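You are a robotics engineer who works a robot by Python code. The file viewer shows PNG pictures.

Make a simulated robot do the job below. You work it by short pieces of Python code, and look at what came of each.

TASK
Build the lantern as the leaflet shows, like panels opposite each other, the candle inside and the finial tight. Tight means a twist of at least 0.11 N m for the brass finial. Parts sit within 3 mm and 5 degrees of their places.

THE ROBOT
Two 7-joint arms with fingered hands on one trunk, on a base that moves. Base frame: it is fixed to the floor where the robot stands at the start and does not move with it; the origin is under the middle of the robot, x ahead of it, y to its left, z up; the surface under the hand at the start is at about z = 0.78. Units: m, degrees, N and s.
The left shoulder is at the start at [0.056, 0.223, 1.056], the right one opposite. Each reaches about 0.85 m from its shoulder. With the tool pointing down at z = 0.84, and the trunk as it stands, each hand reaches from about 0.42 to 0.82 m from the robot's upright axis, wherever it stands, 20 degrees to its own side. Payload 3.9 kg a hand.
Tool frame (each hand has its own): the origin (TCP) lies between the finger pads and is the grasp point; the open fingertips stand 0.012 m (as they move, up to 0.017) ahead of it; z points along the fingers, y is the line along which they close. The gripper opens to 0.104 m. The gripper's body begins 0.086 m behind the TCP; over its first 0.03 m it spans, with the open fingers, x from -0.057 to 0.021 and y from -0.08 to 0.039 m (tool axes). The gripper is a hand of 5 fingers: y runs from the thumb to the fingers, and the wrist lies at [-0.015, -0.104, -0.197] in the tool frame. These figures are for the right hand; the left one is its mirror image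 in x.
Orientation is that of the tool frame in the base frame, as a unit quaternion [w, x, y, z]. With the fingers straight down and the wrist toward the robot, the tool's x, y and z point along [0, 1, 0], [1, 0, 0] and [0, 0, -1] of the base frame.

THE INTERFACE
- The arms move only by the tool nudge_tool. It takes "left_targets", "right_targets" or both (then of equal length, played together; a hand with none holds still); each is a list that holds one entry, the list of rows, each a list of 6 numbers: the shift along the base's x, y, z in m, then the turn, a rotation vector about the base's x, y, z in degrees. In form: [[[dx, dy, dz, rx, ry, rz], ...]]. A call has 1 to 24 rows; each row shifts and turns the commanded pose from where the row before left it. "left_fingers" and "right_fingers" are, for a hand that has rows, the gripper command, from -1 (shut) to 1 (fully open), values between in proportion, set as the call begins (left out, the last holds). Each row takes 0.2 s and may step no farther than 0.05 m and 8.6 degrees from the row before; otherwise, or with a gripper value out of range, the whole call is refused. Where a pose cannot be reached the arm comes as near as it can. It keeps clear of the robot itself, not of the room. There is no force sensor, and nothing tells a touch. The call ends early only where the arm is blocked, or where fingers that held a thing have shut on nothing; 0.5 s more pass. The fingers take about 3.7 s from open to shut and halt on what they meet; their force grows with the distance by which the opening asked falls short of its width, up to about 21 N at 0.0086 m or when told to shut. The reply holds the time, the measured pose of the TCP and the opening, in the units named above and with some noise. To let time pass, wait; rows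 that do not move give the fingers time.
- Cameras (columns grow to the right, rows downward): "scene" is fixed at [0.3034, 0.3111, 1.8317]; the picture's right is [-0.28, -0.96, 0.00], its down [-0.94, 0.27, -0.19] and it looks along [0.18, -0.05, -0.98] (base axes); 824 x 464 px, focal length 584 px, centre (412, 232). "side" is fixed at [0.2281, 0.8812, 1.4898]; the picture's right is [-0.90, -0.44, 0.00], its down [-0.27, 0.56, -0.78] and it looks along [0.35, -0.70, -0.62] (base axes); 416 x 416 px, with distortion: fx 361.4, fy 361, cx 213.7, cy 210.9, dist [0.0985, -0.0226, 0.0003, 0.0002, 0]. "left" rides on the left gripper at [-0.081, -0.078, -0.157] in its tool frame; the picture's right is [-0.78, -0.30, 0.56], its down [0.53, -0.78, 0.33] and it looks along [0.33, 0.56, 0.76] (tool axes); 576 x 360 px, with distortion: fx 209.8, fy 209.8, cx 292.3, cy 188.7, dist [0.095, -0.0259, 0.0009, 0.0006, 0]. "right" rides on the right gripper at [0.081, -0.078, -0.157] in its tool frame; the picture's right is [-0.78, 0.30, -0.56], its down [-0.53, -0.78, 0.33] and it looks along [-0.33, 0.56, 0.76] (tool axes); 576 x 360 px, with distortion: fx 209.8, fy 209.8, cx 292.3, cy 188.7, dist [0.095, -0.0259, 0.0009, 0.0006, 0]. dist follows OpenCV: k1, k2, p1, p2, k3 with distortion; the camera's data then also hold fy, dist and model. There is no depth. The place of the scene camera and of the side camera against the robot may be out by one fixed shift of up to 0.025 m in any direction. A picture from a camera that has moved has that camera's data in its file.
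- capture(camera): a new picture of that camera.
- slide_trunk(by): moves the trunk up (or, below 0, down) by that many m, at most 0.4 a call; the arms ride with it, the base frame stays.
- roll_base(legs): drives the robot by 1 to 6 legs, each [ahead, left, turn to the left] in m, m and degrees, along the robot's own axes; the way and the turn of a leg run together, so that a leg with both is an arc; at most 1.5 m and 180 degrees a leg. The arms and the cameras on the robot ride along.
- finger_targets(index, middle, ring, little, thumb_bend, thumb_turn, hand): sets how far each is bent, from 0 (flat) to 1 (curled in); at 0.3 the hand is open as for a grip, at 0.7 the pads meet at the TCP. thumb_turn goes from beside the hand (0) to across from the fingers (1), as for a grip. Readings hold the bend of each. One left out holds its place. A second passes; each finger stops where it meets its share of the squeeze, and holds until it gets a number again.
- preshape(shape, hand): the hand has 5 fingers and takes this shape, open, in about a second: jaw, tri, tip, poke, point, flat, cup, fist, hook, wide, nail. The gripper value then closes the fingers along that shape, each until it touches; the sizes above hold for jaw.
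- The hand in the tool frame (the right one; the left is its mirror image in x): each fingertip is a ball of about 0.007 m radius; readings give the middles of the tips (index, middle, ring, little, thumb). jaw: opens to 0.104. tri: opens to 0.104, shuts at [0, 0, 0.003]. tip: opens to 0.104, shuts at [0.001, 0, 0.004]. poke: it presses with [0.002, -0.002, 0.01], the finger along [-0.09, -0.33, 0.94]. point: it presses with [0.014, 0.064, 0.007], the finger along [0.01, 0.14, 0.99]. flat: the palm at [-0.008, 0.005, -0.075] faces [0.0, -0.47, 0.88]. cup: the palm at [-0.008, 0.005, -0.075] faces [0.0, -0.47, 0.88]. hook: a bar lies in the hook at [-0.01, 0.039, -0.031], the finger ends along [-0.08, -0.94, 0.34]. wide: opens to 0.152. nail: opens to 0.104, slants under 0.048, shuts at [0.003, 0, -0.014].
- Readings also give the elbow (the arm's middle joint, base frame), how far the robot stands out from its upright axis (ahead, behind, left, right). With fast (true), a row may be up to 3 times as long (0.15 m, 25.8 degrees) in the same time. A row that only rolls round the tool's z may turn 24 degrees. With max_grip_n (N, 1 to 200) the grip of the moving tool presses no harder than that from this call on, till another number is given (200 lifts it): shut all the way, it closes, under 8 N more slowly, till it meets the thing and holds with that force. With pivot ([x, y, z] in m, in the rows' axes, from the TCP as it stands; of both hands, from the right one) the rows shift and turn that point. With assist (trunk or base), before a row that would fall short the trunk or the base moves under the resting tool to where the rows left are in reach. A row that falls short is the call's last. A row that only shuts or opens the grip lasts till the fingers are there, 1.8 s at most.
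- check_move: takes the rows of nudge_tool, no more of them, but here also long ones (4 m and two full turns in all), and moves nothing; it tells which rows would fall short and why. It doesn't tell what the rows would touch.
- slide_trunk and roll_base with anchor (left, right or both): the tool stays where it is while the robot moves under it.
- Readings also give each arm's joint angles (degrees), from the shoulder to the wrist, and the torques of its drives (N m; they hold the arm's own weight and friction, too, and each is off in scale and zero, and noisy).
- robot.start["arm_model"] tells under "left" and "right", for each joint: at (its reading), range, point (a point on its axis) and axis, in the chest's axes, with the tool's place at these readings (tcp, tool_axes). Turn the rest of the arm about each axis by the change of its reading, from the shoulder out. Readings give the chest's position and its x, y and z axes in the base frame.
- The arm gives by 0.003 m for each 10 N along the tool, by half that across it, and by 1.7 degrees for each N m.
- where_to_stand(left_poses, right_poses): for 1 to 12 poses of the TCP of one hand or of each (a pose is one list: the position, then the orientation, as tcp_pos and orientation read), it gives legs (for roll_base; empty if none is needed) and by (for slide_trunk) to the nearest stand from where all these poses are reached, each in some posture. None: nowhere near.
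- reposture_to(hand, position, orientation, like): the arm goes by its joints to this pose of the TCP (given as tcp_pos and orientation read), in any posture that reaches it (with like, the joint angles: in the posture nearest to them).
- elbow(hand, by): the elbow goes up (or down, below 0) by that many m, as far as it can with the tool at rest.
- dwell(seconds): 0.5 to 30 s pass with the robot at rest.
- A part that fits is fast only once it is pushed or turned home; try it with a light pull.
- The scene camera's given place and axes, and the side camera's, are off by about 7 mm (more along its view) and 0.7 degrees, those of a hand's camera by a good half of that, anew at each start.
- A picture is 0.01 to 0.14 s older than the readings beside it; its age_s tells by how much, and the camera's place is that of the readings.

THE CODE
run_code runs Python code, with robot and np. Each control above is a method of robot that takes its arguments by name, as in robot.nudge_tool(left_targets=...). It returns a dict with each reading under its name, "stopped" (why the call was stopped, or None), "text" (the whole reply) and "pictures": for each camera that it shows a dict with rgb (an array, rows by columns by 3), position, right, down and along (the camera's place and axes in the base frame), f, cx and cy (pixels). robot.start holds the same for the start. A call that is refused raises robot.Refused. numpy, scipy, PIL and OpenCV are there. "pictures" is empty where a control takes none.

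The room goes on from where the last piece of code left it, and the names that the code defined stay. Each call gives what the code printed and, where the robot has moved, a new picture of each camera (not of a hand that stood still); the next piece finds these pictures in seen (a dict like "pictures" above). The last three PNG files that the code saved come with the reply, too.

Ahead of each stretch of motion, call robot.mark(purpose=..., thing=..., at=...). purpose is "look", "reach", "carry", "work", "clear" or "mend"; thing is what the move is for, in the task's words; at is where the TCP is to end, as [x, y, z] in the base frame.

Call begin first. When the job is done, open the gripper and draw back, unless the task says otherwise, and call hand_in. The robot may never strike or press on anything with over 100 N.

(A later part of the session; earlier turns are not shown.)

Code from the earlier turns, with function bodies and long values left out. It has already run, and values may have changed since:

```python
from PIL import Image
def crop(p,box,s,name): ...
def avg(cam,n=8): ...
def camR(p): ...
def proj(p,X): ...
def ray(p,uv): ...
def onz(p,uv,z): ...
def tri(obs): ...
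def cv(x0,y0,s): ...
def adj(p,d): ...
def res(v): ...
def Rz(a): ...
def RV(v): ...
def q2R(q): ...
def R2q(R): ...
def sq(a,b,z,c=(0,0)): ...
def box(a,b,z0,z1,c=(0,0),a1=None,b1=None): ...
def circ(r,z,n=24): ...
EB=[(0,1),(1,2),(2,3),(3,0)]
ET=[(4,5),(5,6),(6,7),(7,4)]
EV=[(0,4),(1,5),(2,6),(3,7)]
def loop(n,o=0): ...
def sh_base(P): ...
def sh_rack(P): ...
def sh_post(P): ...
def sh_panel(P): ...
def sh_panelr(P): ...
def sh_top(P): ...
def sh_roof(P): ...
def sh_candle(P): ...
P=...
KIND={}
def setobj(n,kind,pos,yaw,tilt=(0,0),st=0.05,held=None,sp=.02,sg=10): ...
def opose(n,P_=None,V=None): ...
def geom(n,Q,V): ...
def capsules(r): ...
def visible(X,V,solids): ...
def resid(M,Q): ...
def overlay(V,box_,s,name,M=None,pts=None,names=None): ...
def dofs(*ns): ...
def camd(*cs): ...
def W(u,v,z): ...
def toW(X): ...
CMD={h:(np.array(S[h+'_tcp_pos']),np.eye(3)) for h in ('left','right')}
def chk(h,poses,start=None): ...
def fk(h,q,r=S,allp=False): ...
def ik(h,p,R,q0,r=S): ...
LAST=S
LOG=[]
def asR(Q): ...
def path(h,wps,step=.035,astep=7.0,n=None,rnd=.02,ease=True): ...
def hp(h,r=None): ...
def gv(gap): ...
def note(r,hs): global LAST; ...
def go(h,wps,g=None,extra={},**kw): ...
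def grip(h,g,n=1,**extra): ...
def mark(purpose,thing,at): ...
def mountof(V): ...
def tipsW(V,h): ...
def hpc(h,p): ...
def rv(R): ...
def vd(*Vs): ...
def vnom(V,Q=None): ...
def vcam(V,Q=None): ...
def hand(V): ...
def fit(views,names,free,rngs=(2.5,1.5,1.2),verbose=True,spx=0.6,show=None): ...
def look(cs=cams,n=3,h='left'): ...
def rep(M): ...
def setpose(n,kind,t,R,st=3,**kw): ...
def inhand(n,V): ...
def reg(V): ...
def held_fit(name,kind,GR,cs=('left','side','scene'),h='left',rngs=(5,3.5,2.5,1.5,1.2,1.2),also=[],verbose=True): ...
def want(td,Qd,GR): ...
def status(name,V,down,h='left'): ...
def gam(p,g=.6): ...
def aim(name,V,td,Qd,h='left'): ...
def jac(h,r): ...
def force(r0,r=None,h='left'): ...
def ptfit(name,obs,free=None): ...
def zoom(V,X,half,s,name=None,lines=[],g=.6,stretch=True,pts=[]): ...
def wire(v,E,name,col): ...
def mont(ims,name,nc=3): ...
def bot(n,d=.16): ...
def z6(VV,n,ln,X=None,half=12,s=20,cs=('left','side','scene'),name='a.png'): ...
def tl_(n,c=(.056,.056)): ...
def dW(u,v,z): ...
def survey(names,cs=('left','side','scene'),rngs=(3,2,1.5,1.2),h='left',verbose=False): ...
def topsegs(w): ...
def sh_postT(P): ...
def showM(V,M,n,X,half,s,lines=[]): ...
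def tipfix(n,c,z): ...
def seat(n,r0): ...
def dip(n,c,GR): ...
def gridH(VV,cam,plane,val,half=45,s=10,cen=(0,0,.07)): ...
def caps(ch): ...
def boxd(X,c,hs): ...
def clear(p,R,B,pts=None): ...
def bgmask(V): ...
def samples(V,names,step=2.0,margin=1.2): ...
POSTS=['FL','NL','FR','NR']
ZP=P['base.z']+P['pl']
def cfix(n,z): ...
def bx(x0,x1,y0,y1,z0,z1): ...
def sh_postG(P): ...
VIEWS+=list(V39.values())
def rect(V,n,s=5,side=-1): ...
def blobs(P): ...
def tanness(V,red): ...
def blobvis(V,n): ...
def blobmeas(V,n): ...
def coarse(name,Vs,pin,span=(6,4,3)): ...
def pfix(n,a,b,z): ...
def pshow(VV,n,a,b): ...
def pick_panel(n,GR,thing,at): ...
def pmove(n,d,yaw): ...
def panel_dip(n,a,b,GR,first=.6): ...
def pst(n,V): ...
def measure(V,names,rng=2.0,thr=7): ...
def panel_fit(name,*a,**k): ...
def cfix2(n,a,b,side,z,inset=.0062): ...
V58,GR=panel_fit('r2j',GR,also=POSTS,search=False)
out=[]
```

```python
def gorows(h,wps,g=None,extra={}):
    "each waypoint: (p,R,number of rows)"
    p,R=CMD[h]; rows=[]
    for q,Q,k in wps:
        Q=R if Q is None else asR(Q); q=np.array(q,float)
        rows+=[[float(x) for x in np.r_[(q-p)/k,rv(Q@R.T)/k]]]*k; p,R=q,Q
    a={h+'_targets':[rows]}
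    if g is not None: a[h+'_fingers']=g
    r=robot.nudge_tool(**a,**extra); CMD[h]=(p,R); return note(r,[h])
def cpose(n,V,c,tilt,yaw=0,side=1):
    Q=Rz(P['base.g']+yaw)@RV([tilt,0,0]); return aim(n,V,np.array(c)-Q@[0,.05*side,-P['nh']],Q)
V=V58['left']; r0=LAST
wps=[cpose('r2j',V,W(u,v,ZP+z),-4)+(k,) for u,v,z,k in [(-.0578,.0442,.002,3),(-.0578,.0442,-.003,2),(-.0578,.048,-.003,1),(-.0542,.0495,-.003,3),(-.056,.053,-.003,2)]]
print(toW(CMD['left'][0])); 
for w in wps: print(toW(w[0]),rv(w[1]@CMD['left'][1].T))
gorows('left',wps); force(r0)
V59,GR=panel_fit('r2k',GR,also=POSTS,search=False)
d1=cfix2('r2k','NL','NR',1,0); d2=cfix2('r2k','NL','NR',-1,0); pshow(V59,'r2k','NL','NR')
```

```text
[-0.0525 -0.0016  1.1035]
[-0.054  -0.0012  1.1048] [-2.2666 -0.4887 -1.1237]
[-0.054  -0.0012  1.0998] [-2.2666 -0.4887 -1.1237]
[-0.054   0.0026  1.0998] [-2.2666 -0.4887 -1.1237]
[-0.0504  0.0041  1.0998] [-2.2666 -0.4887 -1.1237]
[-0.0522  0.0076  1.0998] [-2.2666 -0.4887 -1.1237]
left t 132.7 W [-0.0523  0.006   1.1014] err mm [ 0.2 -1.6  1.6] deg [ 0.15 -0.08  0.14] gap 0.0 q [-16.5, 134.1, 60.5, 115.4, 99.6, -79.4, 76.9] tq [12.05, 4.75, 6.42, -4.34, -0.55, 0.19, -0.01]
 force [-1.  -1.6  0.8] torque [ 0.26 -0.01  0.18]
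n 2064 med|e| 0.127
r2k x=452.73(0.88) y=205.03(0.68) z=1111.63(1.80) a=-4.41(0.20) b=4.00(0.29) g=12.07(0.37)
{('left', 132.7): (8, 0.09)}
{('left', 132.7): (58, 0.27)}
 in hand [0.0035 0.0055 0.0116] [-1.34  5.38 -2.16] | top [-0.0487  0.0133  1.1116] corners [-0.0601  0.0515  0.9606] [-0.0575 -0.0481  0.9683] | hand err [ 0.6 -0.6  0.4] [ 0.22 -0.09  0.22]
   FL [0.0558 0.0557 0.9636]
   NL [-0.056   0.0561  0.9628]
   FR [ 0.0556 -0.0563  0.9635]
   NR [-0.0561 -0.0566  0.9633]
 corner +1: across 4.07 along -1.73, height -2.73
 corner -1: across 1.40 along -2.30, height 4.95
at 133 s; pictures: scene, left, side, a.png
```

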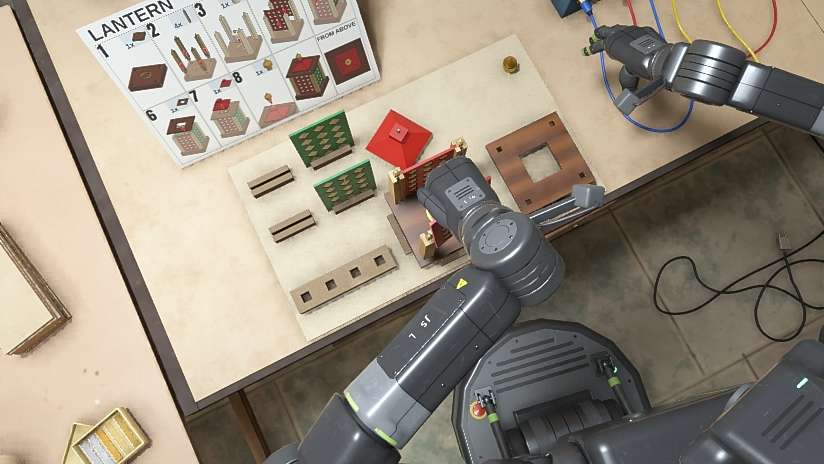

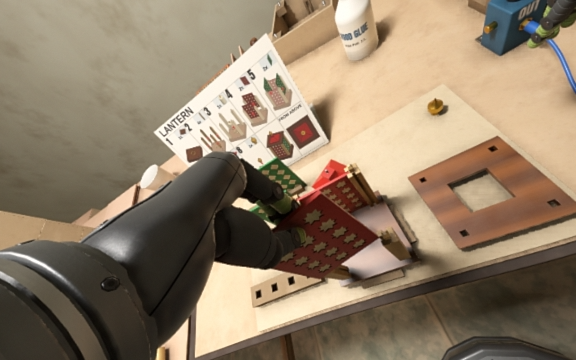

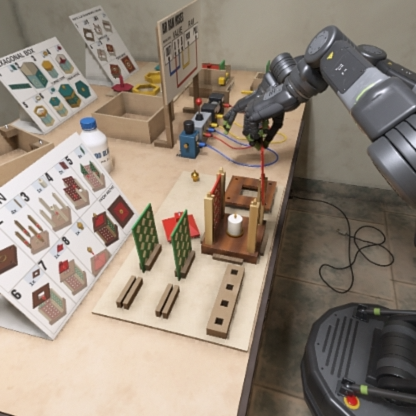

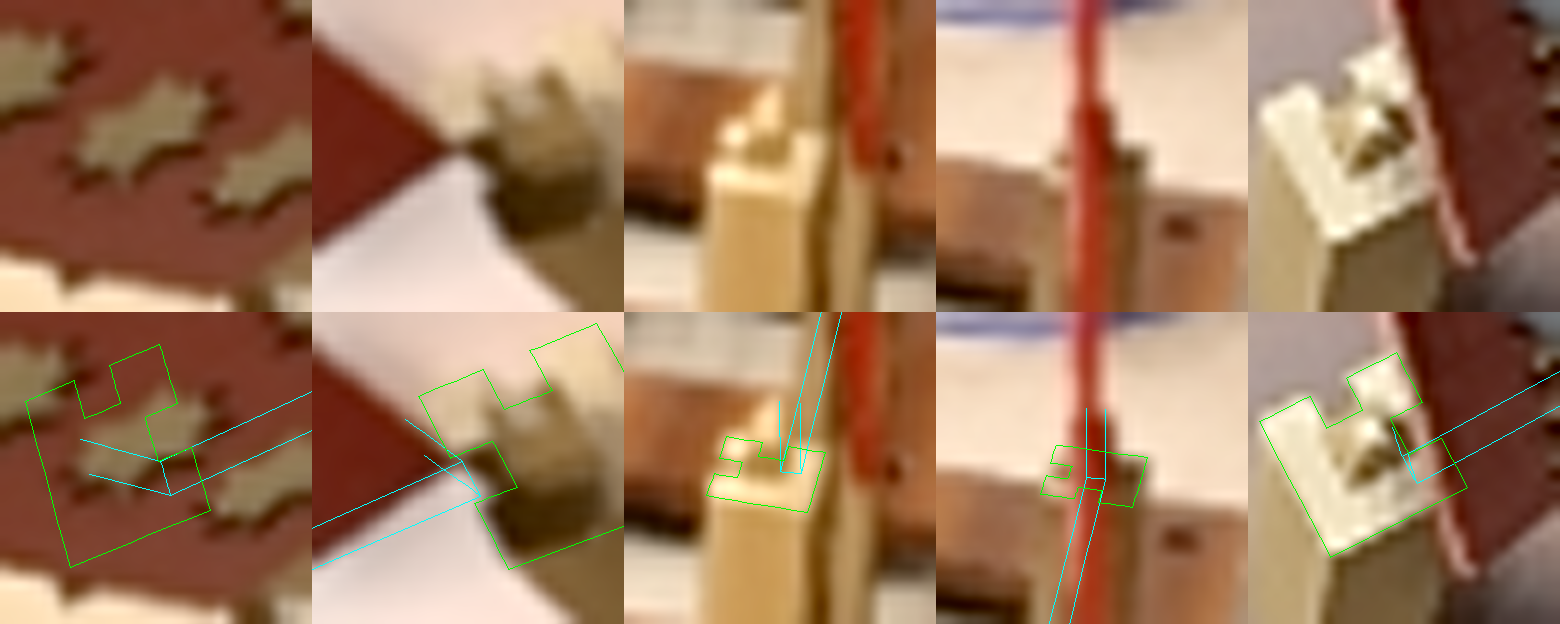

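```python
print(LAST['left_fingertips'],LAST['left_bend'])
V59,GR2=panel_fit('r2k',(np.r_[-.004,.006,.012],RV([-1,2,9])),VV=V59,also=POSTS,search=True)
d1=cfix2('r2k','NL','NR',1,0); d2=cfix2('r2k','NL','NR',-1,0); pshow(V59,'r2k','NL','NR')
p,R=hand(V59['left'])
Ls=wire(box(.004,.1,-.148,0),EB+EV+ET if 'ET' in globals() else EB+EV,'r2k','cyan')
mont([zoom(V59['left'],p,70,6,lines=Ls),zoom(V59['side'],p-[0,0,.03],70,6,lines=Ls)],'b.png',2)
```

```text
[[-0.0089, 0.0052, 0.0046], [0.0073, 0.0037, 0.0041], [0.0251, -0.0047, -0.0658], [0.0371, -0.0063, -0.0703], [-0.0023, -0.0088, 0.003]] [0.68, 0.71, 1.0, 1.0, 0.69, 1.0]
 coarse [ 1.5  2.8 -2. ]
n 2089 med|e| 0.12
r2k x=448.86(0.58) y=203.90(0.59) z=1111.49(1.15) a=-3.54(0.21) b=5.11(0.18) g=22.40(0.22)
{('left', 132.7): (18, 0.07)}
{('left', 132.7): (74, 0.08)}
 in hand [-0.0005  0.0054  0.0115] [-0.81  5.87  8.16] | top [-0.0528  0.0129  1.1115] corners [-0.074   0.0502  0.9613] [-0.0536 -0.0475  0.9675] | hand err [ 0.7 -0.6  0.5] [ 0.23 -0.08  0.22]
   FL [0.0558 0.0557 0.9636]
   NL [-0.056   0.0562  0.9629]
   FR [ 0.0557 -0.0563  0.9634]
   NR [-0.056  -0.0567  0.963 ]
 corner +1: across 17.61 along -3.88, height -2.04
 corner -1: across -2.87 along -2.39, height 4.12
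at 133 s; pictures: a.png, b.png
```

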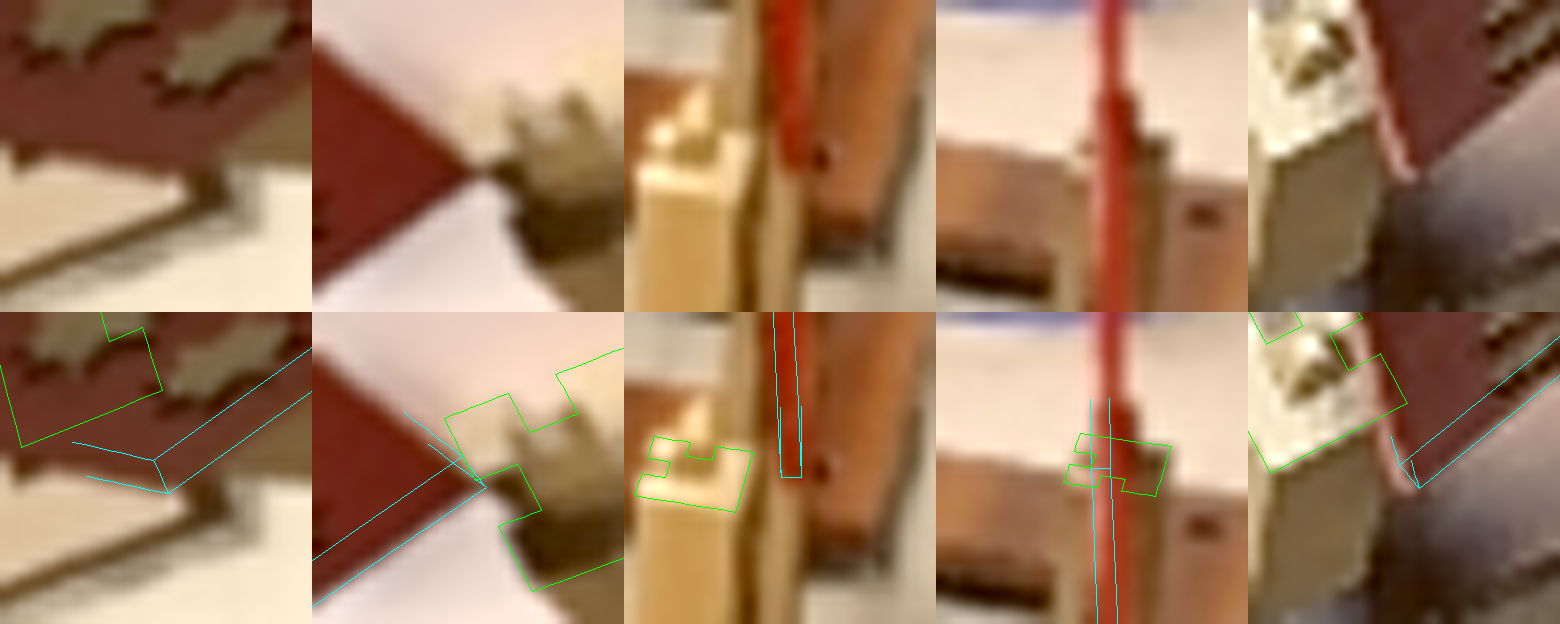

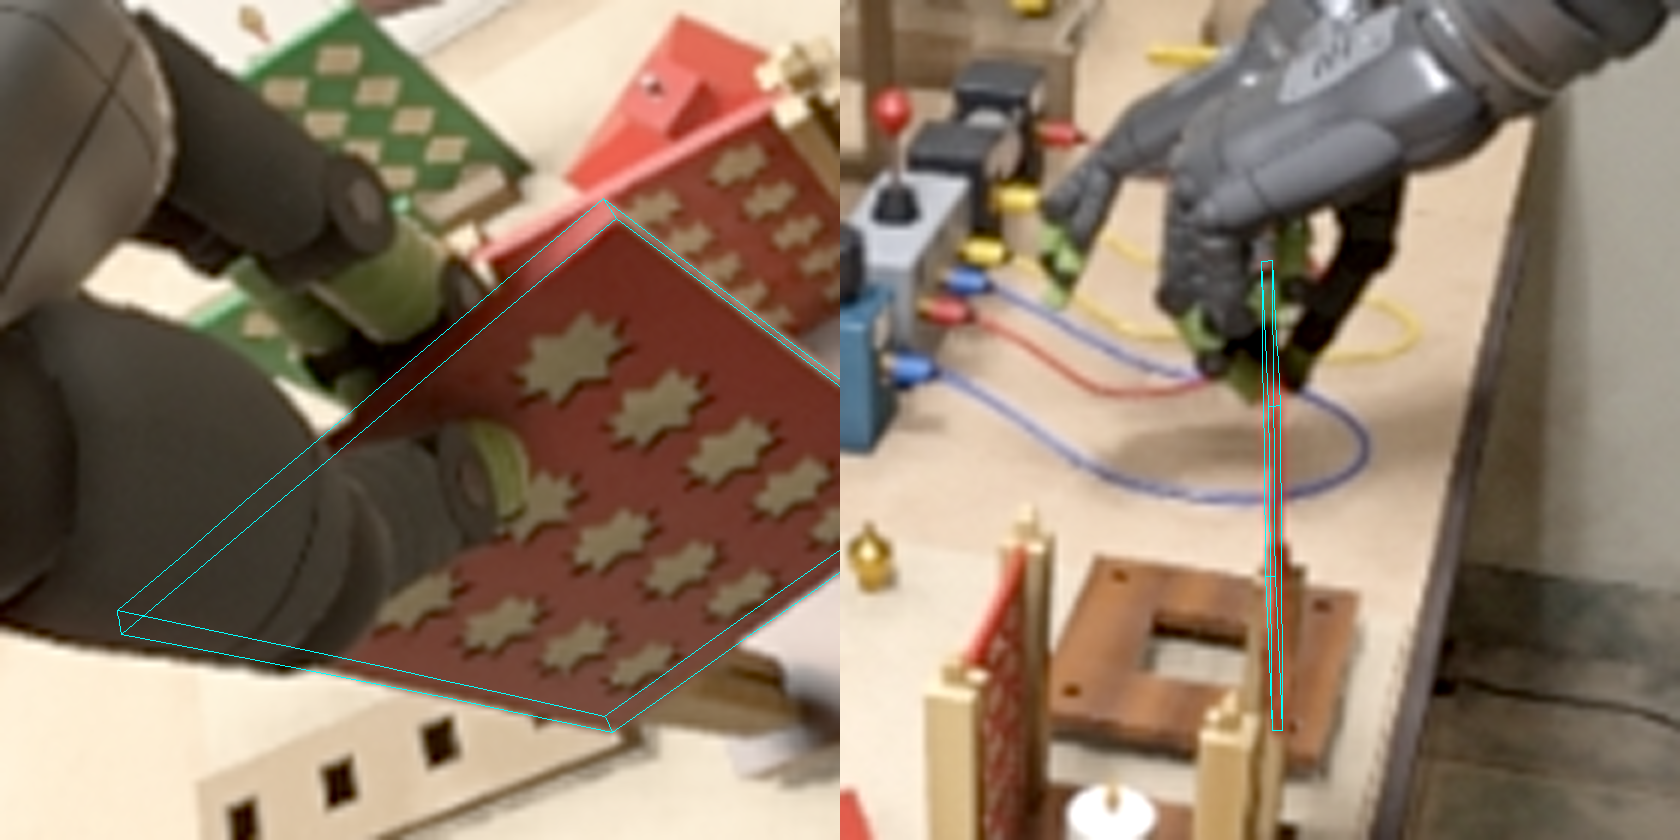

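```python
GR=GR2
mark('mend','red panel',CMD['left'][0]+dW(0,-.002,.007))
gorows('left',[(CMD['left'][0]+dW(0,-.002,.007),None,4)],extra=dict(max_grip_n=7)); print(LAST['left_fingertips'],LAST['left_bend'])
def tipyaw(r=None):
    T=np.array((r or LAST)['left_fingertips']); return np.degrees(np.arctan2(T[0,1]-T[1,1],T[1,0]-T[0,0]))
print(tipyaw())
V60,GR=panel_fit('r2l',(GR[0],RV([-1,4,tipyaw()+1])),also=POSTS,search=True)
d1=cfix2('r2l','NL','NR',1,0); d2=cfix2('r2l','NL','NR',-1,0); pshow(V60,'r2l','NL','NR')
```

```text
left t 134.0 W [-0.052   0.0032  1.1085] err mm [ 0.7 -2.3  1.7] deg [ 0.15 -0.08  0.05] gap 0.0 q [-16.0, 134.8, 60.9, 114.4, 100.5, -79.9, 76.4] tq [12.06, 4.45, 6.6, -4.39, -0.56, 0.15, 0.03]
[[-0.0106, 0.0056, 0.0046], [0.0089, 0.0037, 0.0039], [0.0251, -0.0047, -0.0658], [0.0371, -0.0063, -0.0703], [-0.0022, -0.0097, 0.0036]] [0.67, 0.71, 1.0, 1.0, 0.69, 1.0]
5.565098834911646
 coarse [-1.5  2.4  0. ]
n 2101 med|e| 0.119
r2l x=448.36(0.60) y=201.18(0.58) z=1117.99(1.17) a=-3.00(0.21) b=4.89(0.18) g=20.56(0.22)
{('left', 134.0): (18, 0.05)}
{('left', 134.0): (80, 0.1)}
 in hand [-0.0001  0.0049  0.0112] [-0.13  5.95  6.36] | top [-0.0538  0.0103  1.118 ] corners [-0.0735  0.0497  0.9681] [-0.0562 -0.0486  0.9734] | hand err [-0.8 -0.7  0.2] [ 0.18 -0.25  0.19]
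   FL [0.0557 0.0557 0.9637]
   NL [-0.056   0.0563  0.9631]
   FR [ 0.0556 -0.0562  0.9636]
   NR [-0.0562 -0.0565  0.963 ]
 corner +1: across 17.18 along -2.66, height 4.79
 corner -1: across -0.27 along -1.64, height 10.02
at 134 s; pictures: scene, left, side, a.png
```

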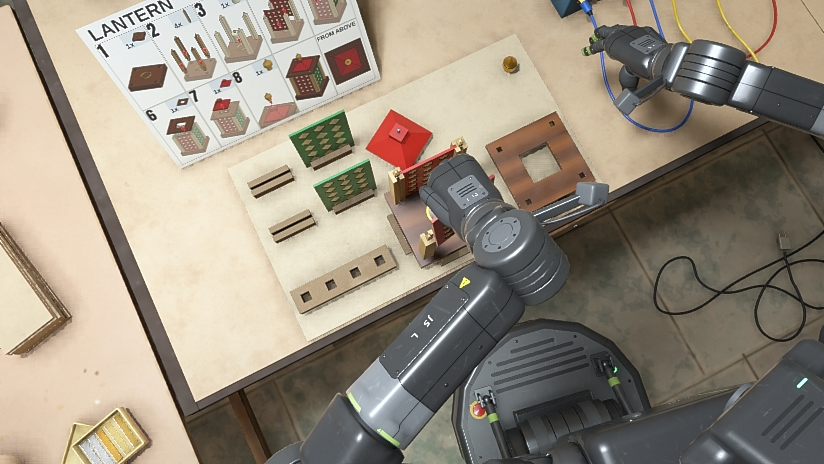

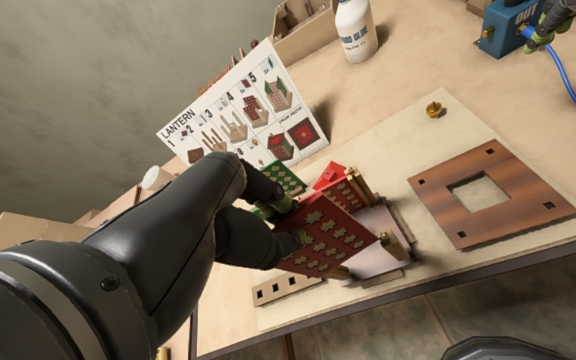

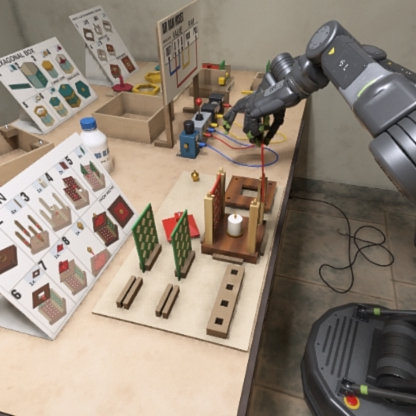

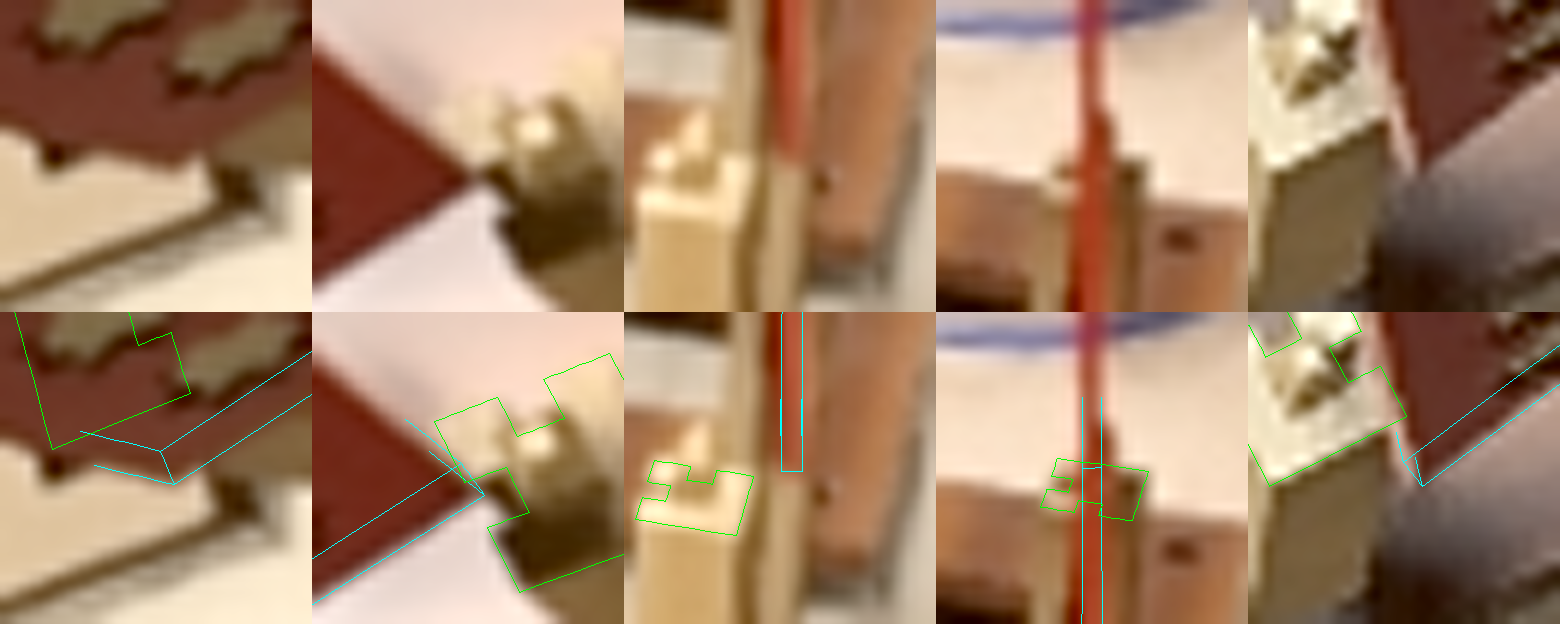

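```python
V=V60['left']; r0=LAST
w=cpose('r2l',V,W(-.056,.0498,ZP+.002),-2.5); print(toW(w[0]),rv(Rz(P['base.g']).T@w[1]))
gorows('left',[w+(4,)]); print(LAST['left_fingertips'],tipyaw())
V61,GR=panel_fit('r2m',GR,also=POSTS,search=True)
d1=cfix2('r2m','NL','NR',1,0); d2=cfix2('r2m','NL','NR',-1,0); pshow(V61,'r2m','NL','NR')
```

```text
[-0.0545  0.0016  1.1042] [-2.5077 -5.808  -6.4198]
left t 135.1 W [-0.0544  0.0006  1.1059] err mm [ 0.2 -1.   1.7] deg [-0.07 -0.39  0.14] gap 0.0 q [-16.9, 130.4, 63.2, 119.1, 95.9, -75.5, 70.4] tq [11.16, 5.13, 6.74, -4.86, -0.52, 0.34, -0.03]
[[-0.0092, 0.0058, 0.0051], [0.0079, 0.005, 0.0048], [0.0251, -0.0047, -0.0658], [0.0371, -0.0063, -0.0703], [-0.0012, -0.0093, 0.0028]] 2.6785512554432422
 coarse [ 0.   0.8 -2. ]
n 2310 med|e| 0.121
r2m x=447.67(0.72) y=199.42(0.45) z=1115.55(1.11) a=-4.45(0.14) b=0.78(0.18) g=6.86(0.22)
{('left', 135.1): (18, 0.04)}
{('left', 135.1): (91, 0.09)}
 in hand [0.0006 0.0063 0.0107] [-2.04  6.77  2.58] | top [-0.0548  0.0087  1.1155] corners [-0.0542  0.0472  0.9641] [-0.0609 -0.0523  0.9719] | hand err [-0.4  0.4  0.9] [-0.14 -0.18  0.2 ]
   FL [0.0557 0.0557 0.9638]
   NL [-0.0557  0.0559  0.9626]
   FR [ 0.0554 -0.0558  0.9641]
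   NR [-0.0562 -0.0564  0.9645]
 corner +1: across -1.70 along 2.47, height 0.81
 corner -1: across 4.58 along 2.40, height 8.56
at 135 s; pictures: scene, left, side, a.png
```

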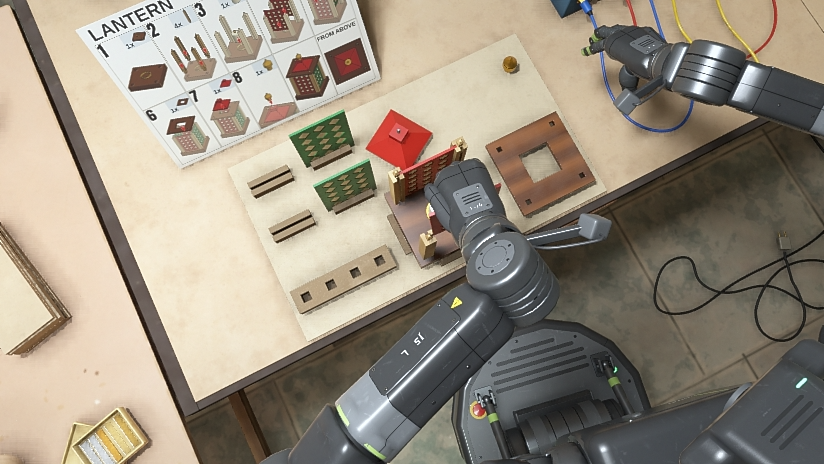

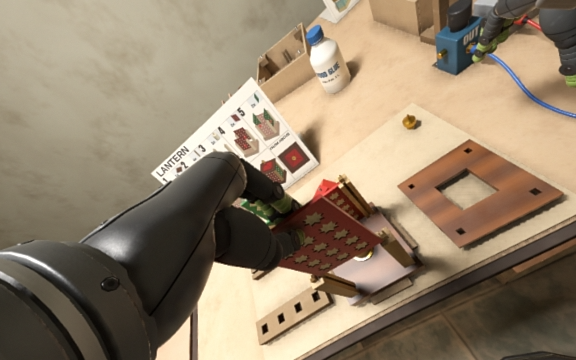

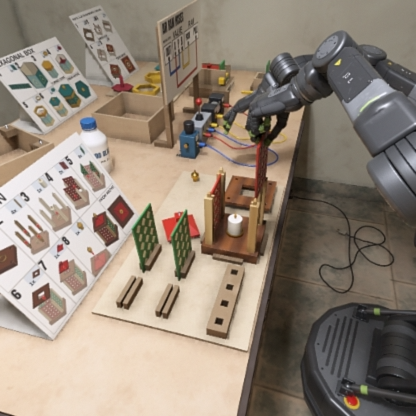

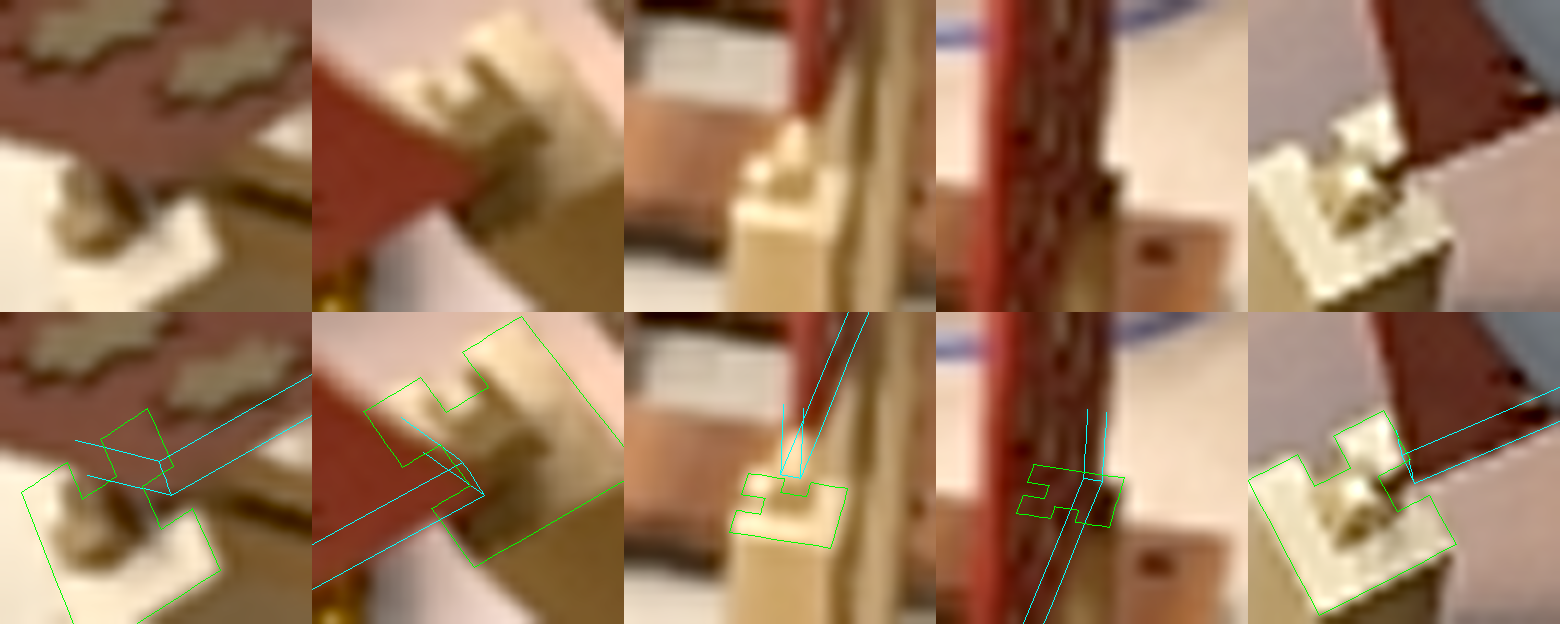

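```python
for i in range(3):
    r=robot.dwell(seconds=.5); note(r,[]); print(r['time_s'],np.array(r['left_fingertips'])[[0,1,4]].tolist(),r['left_finger_gap'],r['left_bend'])
    V61,GR=panel_fit('r2n',GR,also=[],search=False)
```

```text
135.6 [[-0.0092, 0.0058, 0.0051], [0.0079, 0.005, 0.0048], [-0.0012, -0.0093, 0.0028]] 0.0 [0.69, 0.7, 1.0, 1.0, 0.69, 1.0]
n 2314 med|e| 0.12
r2n x=447.82(0.71) y=199.01(0.42) z=1115.47(1.11) a=-4.43(0.14) b=0.96(0.18) g=6.91(0.22)
{('left', 135.6): (18, 0.05)}
{('left', 135.6): (90, 0.09)}
 in hand [0.0006 0.0063 0.0107] [-1.96  6.88  2.6 ] | top [-0.0547  0.0083  1.1155] corners [-0.0546  0.0468  0.9641] [-0.0612 -0.0527  0.9718] | hand err [-0.4 -0.1  0.9] [-0.21 -0.1   0.23]
136.1 [[-0.0092, 0.0058, 0.0051], [0.0079, 0.005, 0.0048], [-0.0012, -0.0093, 0.0028]] 0.0 [0.69, 0.7, 1.0, 1.0, 0.69, 1.0]
n 2311 med|e| 0.122
r2n x=447.81(0.71) y=198.89(0.42) z=1115.36(1.11) a=-4.42(0.14) b=0.98(0.18) g=6.90(0.22)
{('left', 136.1): (18, 0.04)}
{('left', 136.1): (90, 0.09)}
 in hand [0.0006 0.0064 0.0107] [-1.96  6.89  2.59] | top [-0.0547  0.0082  1.1154] corners [-0.0547  0.0467  0.964 ] [-0.0613 -0.0528  0.9717] | hand err [-0.5 -0.2  0.8] [-0.18 -0.1   0.23]
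136.6 [[-0.0092, 0.0058, 0.0051], [0.0083, 0.0042, 0.0041], [-0.0012, -0.0093, 0.0028]] 0.0 [0.69, 0.71, 1.0, 1.0, 0.69, 1.0]
n 2320 med|e| 0.124
r2n x=447.03(0.74) y=198.93(0.52) z=1114.82(1.16) a=-3.94(0.21) b=0.10(0.19) g=7.72(0.24)
{('left', 136.6): (18, 0.05)}
{('left', 136.6): (75, 0.11)}
 in hand [0.0001 0.0064 0.0108] [-1.36  6.02  3.39] | top [-0.0555  0.0084  1.1148] corners [-0.0537  0.0481  0.9638] [-0.0589 -0.0516  0.9706] | hand err [-0.7 -0.1  0.2] [-0.25 -0.14  0.2 ]
at 137 s; pictures: scene, side
```

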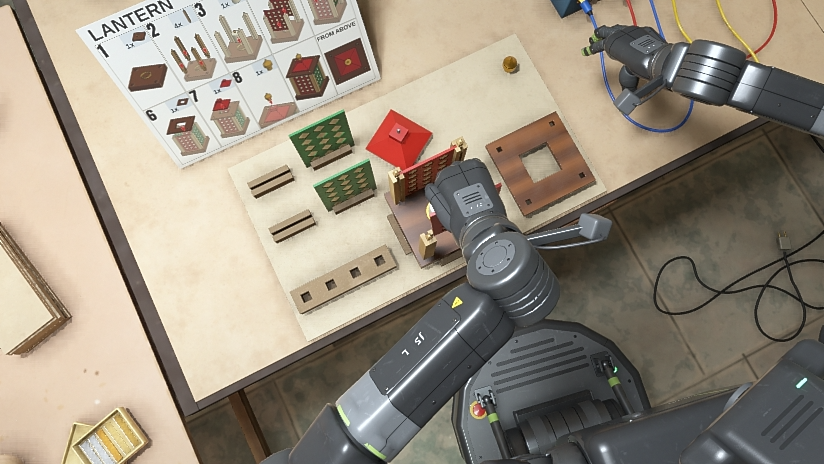

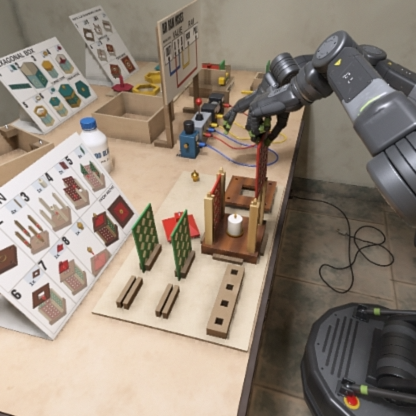

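```python
V=V61['left']; r0=LAST
mark('carry','red panel',W(-.056,-.006,.952))
wps=[cpose('r2n',V,W(u,v,ZP+z),-4,y)+(k,) for u,v,z,y,k in [(-.0578,.0442,.001,-4,2),(-.0578,.0442,-.003,-4,1),(-.0578,.048,-.003,-3,1),(-.0537,.0495,-.003,-1,3),(-.0558,.052,-.003,0,2)]]
gorows('left',wps); force(r0); print(np.array(LAST['left_fingertips'])[[0,1,4]].tolist())
V62,GR=panel_fit('r2o',GR,also=POSTS,search=True)
d1=cfix2('r2o','NL','NR',1,0); d2=cfix2('r2o','NL','NR',-1,0); pshow(V62,'r2o','NL','NR')
```

```text
left t 138.7 W [-0.0552  0.0034  1.102 ] err mm [-0.4 -2.4  1.2] deg [0.21 0.19 0.04] gap 0.0 q [-16.2, 131.2, 62.0, 119.5, 95.5, -76.5, 73.3] tq [11.54, 5.9, 6.43, -4.29, -0.69, 0.18, 0.07]
 force [-0.4 -0.1  0. ] torque [ 0.05 -0.14  0.14]
[[-0.0092, 0.0058, 0.0051], [0.0083, 0.0042, 0.0041], [-0.0012, -0.0093, 0.0028]]
 coarse [ 1.5 -0.4  0. ]
n 2349 med|e| 0.118
r2o x=446.25(0.73) y=202.01(0.60) z=1112.42(1.16) a=-3.53(0.23) b=0.23(0.19) g=10.66(0.23)
{('left', 138.7): (18, 0.02)}
{('left', 138.7): (70, 0.08)}
 in hand [0.     0.0063 0.0108] [-1.34  5.92  3.44] | top [-0.0557  0.0115  1.1124] corners [-0.0562  0.0523  0.9616] [-0.0564 -0.0475  0.9678] | hand err [-0.6 -0.9  1.1] [0.22 0.17 0.05]
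   FL [0.0557 0.0558 0.9638]
   NL [-0.0558  0.0579  0.9632]
   FR [ 0.0557 -0.0561  0.9634]
   NR [-0.0566 -0.0567  0.9655]
 corner +1: across 0.36 along -0.62, height -1.69
 corner -1: across -0.18 along -3.05, height 4.46
at 139 s; pictures: scene, left, side, a.png
```

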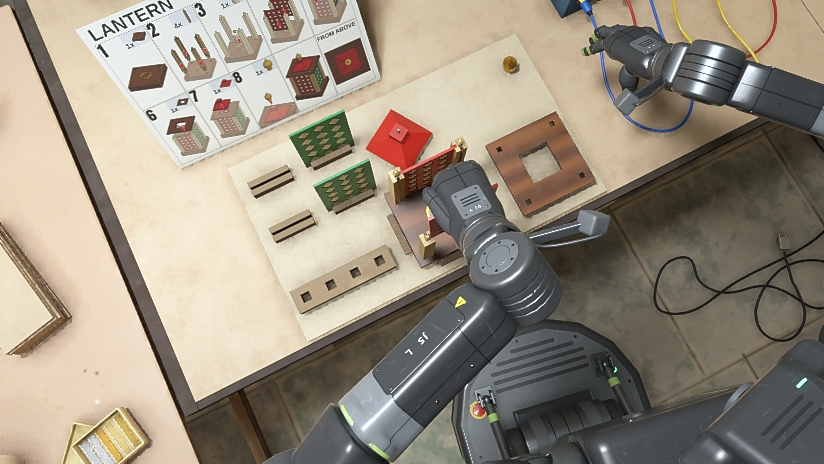

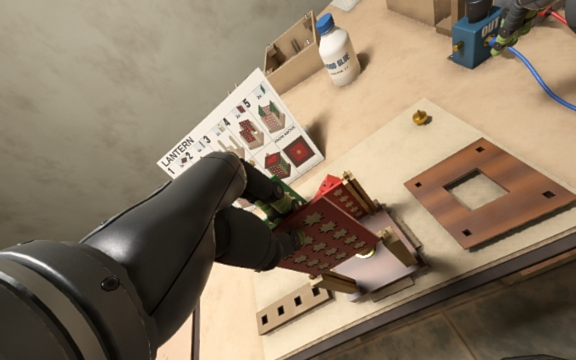

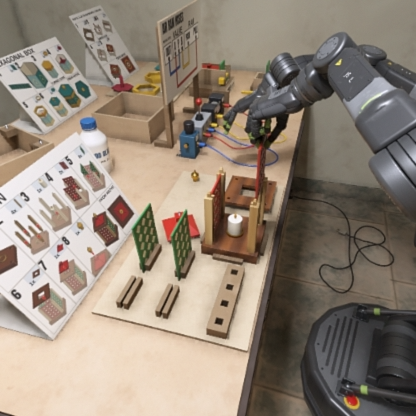

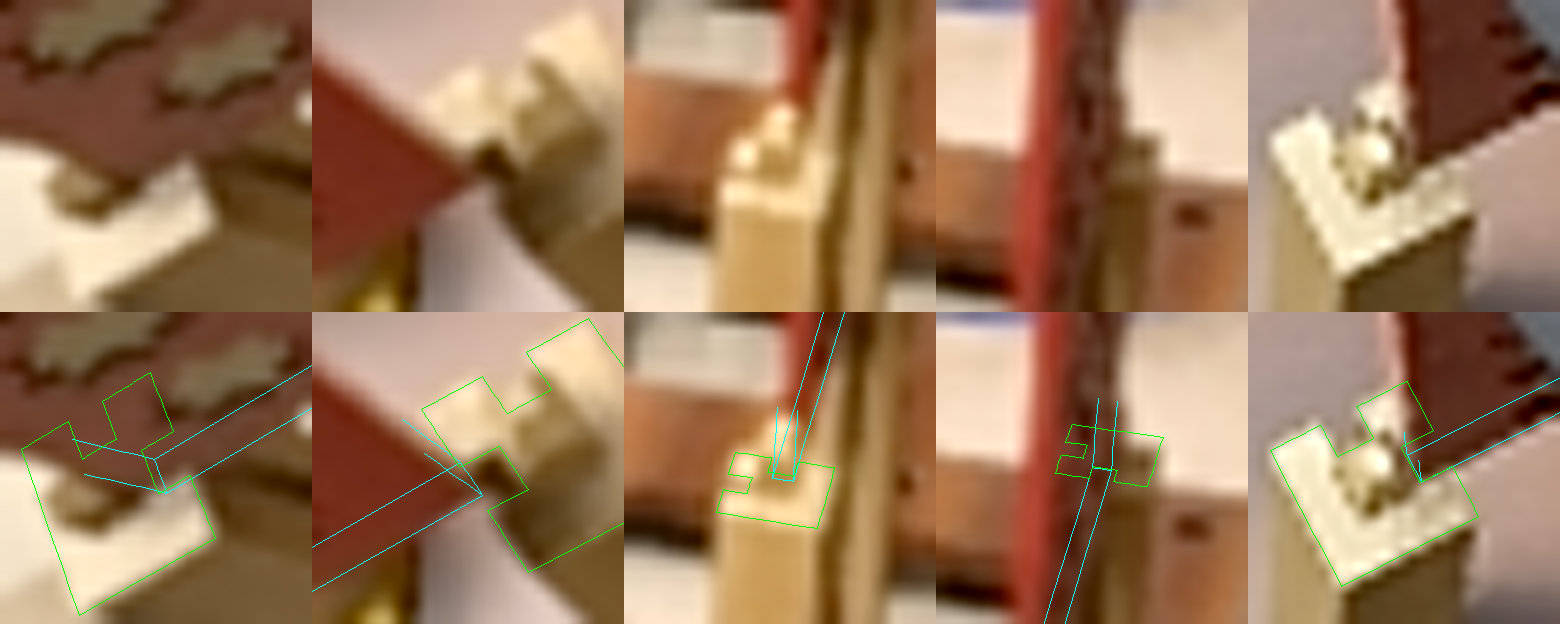

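```python
V=V62['left']; r0=LAST
wps=[cpose('r2o',V,W(u,v,ZP+z),t,y)+(k,) for u,v,z,t,y,k in [(-.056,.055,-.004,-3.5,-1,2),(-.056,.055,-.007,-1.5,-1,2),(-.056,.0515,-.008,-1,-1,1),(-.0558,.0495,-.010,-.5,1.2,3),(-.056,.0497,-.015,0,0,2)]]
gorows('left',wps); force(r0); print(np.array(LAST['left_fingertips'])[[0,1,4]].tolist())
V63,GR=panel_fit('r2p',GR,also=POSTS,search=True)
d1=cfix2('r2p','NL','NR',1,0); d2=cfix2('r2p','NL','NR',-1,0); pshow(V63,'r2p','NL','NR')
```

```text
left t 141.2 W [-0.0563 -0.0077  1.0855] err mm [-1.2 -2.5  1.2] deg [-0.09  0.12  0.28] gap 0.0 q [-17.2, 135.2, 60.8, 120.7, 93.8, -76.4, 76.4] tq [11.74, 4.61, 6.65, -4.46, -0.63, 0.15, 0.08]
 force [-0.6  2.1  0.9] torque [-0.36  0.07 -0.22]
[[-0.0092, 0.0058, 0.0051], [0.0083, 0.0042, 0.0041], [-0.0012, -0.0093, 0.0028]]
 coarse [ 1.5 -0.4  2. ]
n 2333 med|e| 0.126
r2p x=448.17(0.73) y=190.82(0.66) z=1095.53(1.18) a=-0.19(0.23) b=-0.05(0.19) g=11.13(0.27)
{('left', 141.2): (18, 0.05)}
{('left', 141.2): (68, 0.12)}
 in hand [0.     0.0063 0.0107] [-1.3   5.85  3.54] | top [-0.0559  0.0002  1.0955] corners [-0.0561  0.0497  0.9474] [-0.0554 -0.0503  0.9477] | hand err [-0.5 -0.4  0.4] [0.   0.19 0.33]
   FL [0.0557 0.0558 0.9638]
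   NL [-0.0557  0.0562  0.9628]
   FR [ 0.0556 -0.0558  0.9632]
   NR [-0.0559 -0.0561  0.9637]
 corner +1: across 0.39 along 0.27, height -15.96
 corner -1: across -0.50 along 0.40, height -15.63
at 141 s; pictures: scene, left, side, a.png
```

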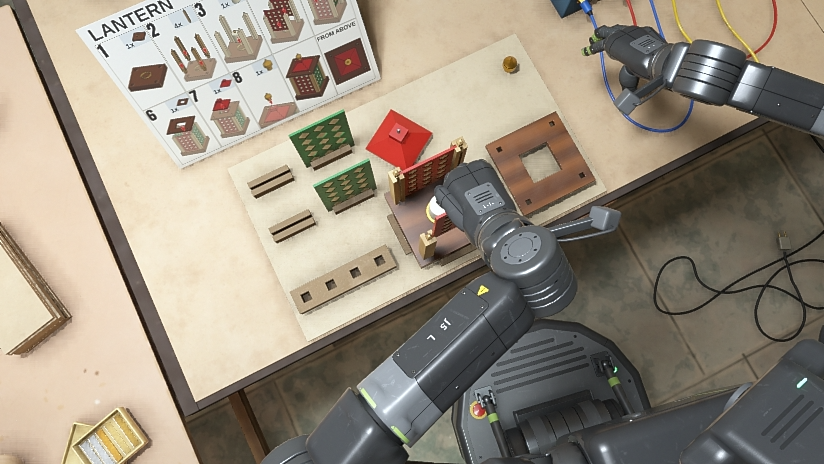

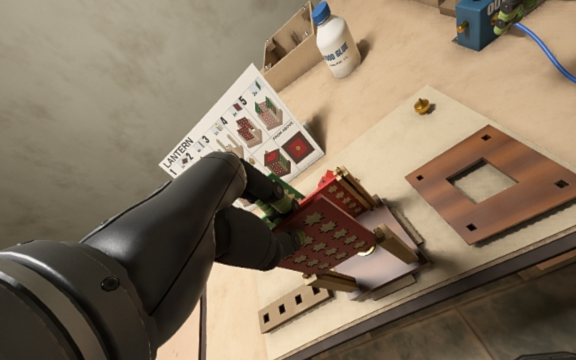

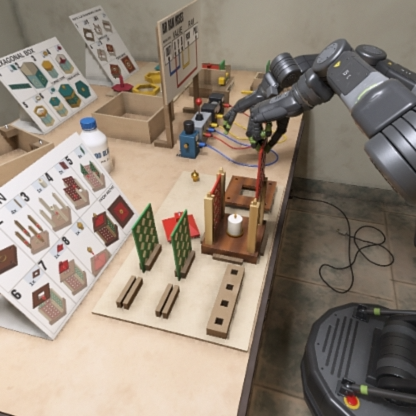

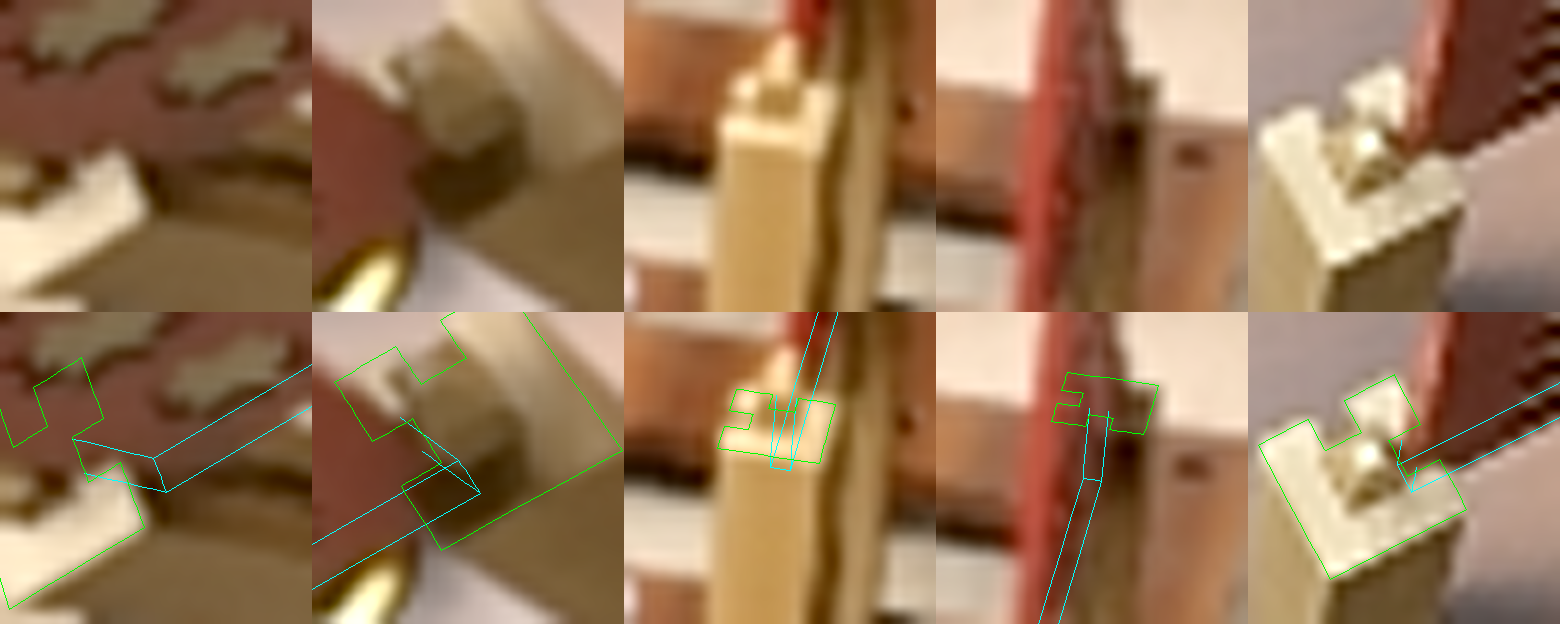

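```python
r0=LAST
go('left',[(CMD['left'][0]+dW(0,0,-.135),None)],step=.016); force(r0); print(np.array(LAST['left_fingertips'])[[0,1,4]].tolist())
V64,GR=panel_fit('r2q',GR,also=POSTS,search=False)
```

```text
left t 143.4 W [-0.0575 -0.007   0.9514] err mm [-2.5 -2.1  2.1] deg [-0.16  0.03  0.19] gap 0.0 q [-30.0, 134.5, 52.0, 134.4, 70.4, -69.5, 96.4] tq [11.15, 4.7, 5.6, -2.84, -0.44, -0.09, 0.03]
 force [-2.6  1.5 -2.9] torque [-0.07 -0.63  0.  ]
[[-0.0092, 0.0058, 0.0051], [0.0083, 0.0042, 0.0041], [-0.0012, -0.0093, 0.0028]]
n 2459 med|e| 0.122
r2q x=446.76(0.87) y=190.27(0.69) z=962.26(1.31) a=-0.01(0.22) b=-0.27(0.23) g=11.08(0.29)
{('left', 143.4): (18, 0.03)}
{('left', 143.4): (55, 0.08)}
 in hand [0.0002 0.0063 0.011 ] [-1.12  5.83  3.55] | top [-0.0574 -0.0001  0.9623] corners [-0.057   0.0499  0.8143] [-0.0564 -0.0501  0.8143] | hand err [-2.1 -0.7  1.8] [ 0.   -0.01  0.27]
   FL [0.0557 0.0558 0.9638]
   NL [-0.0576  0.056   0.9629]
   FR [ 0.0555 -0.0556  0.9637]
   NR [-0.0575 -0.0564  0.9643]
at 143 s; pictures: scene, left, side
```

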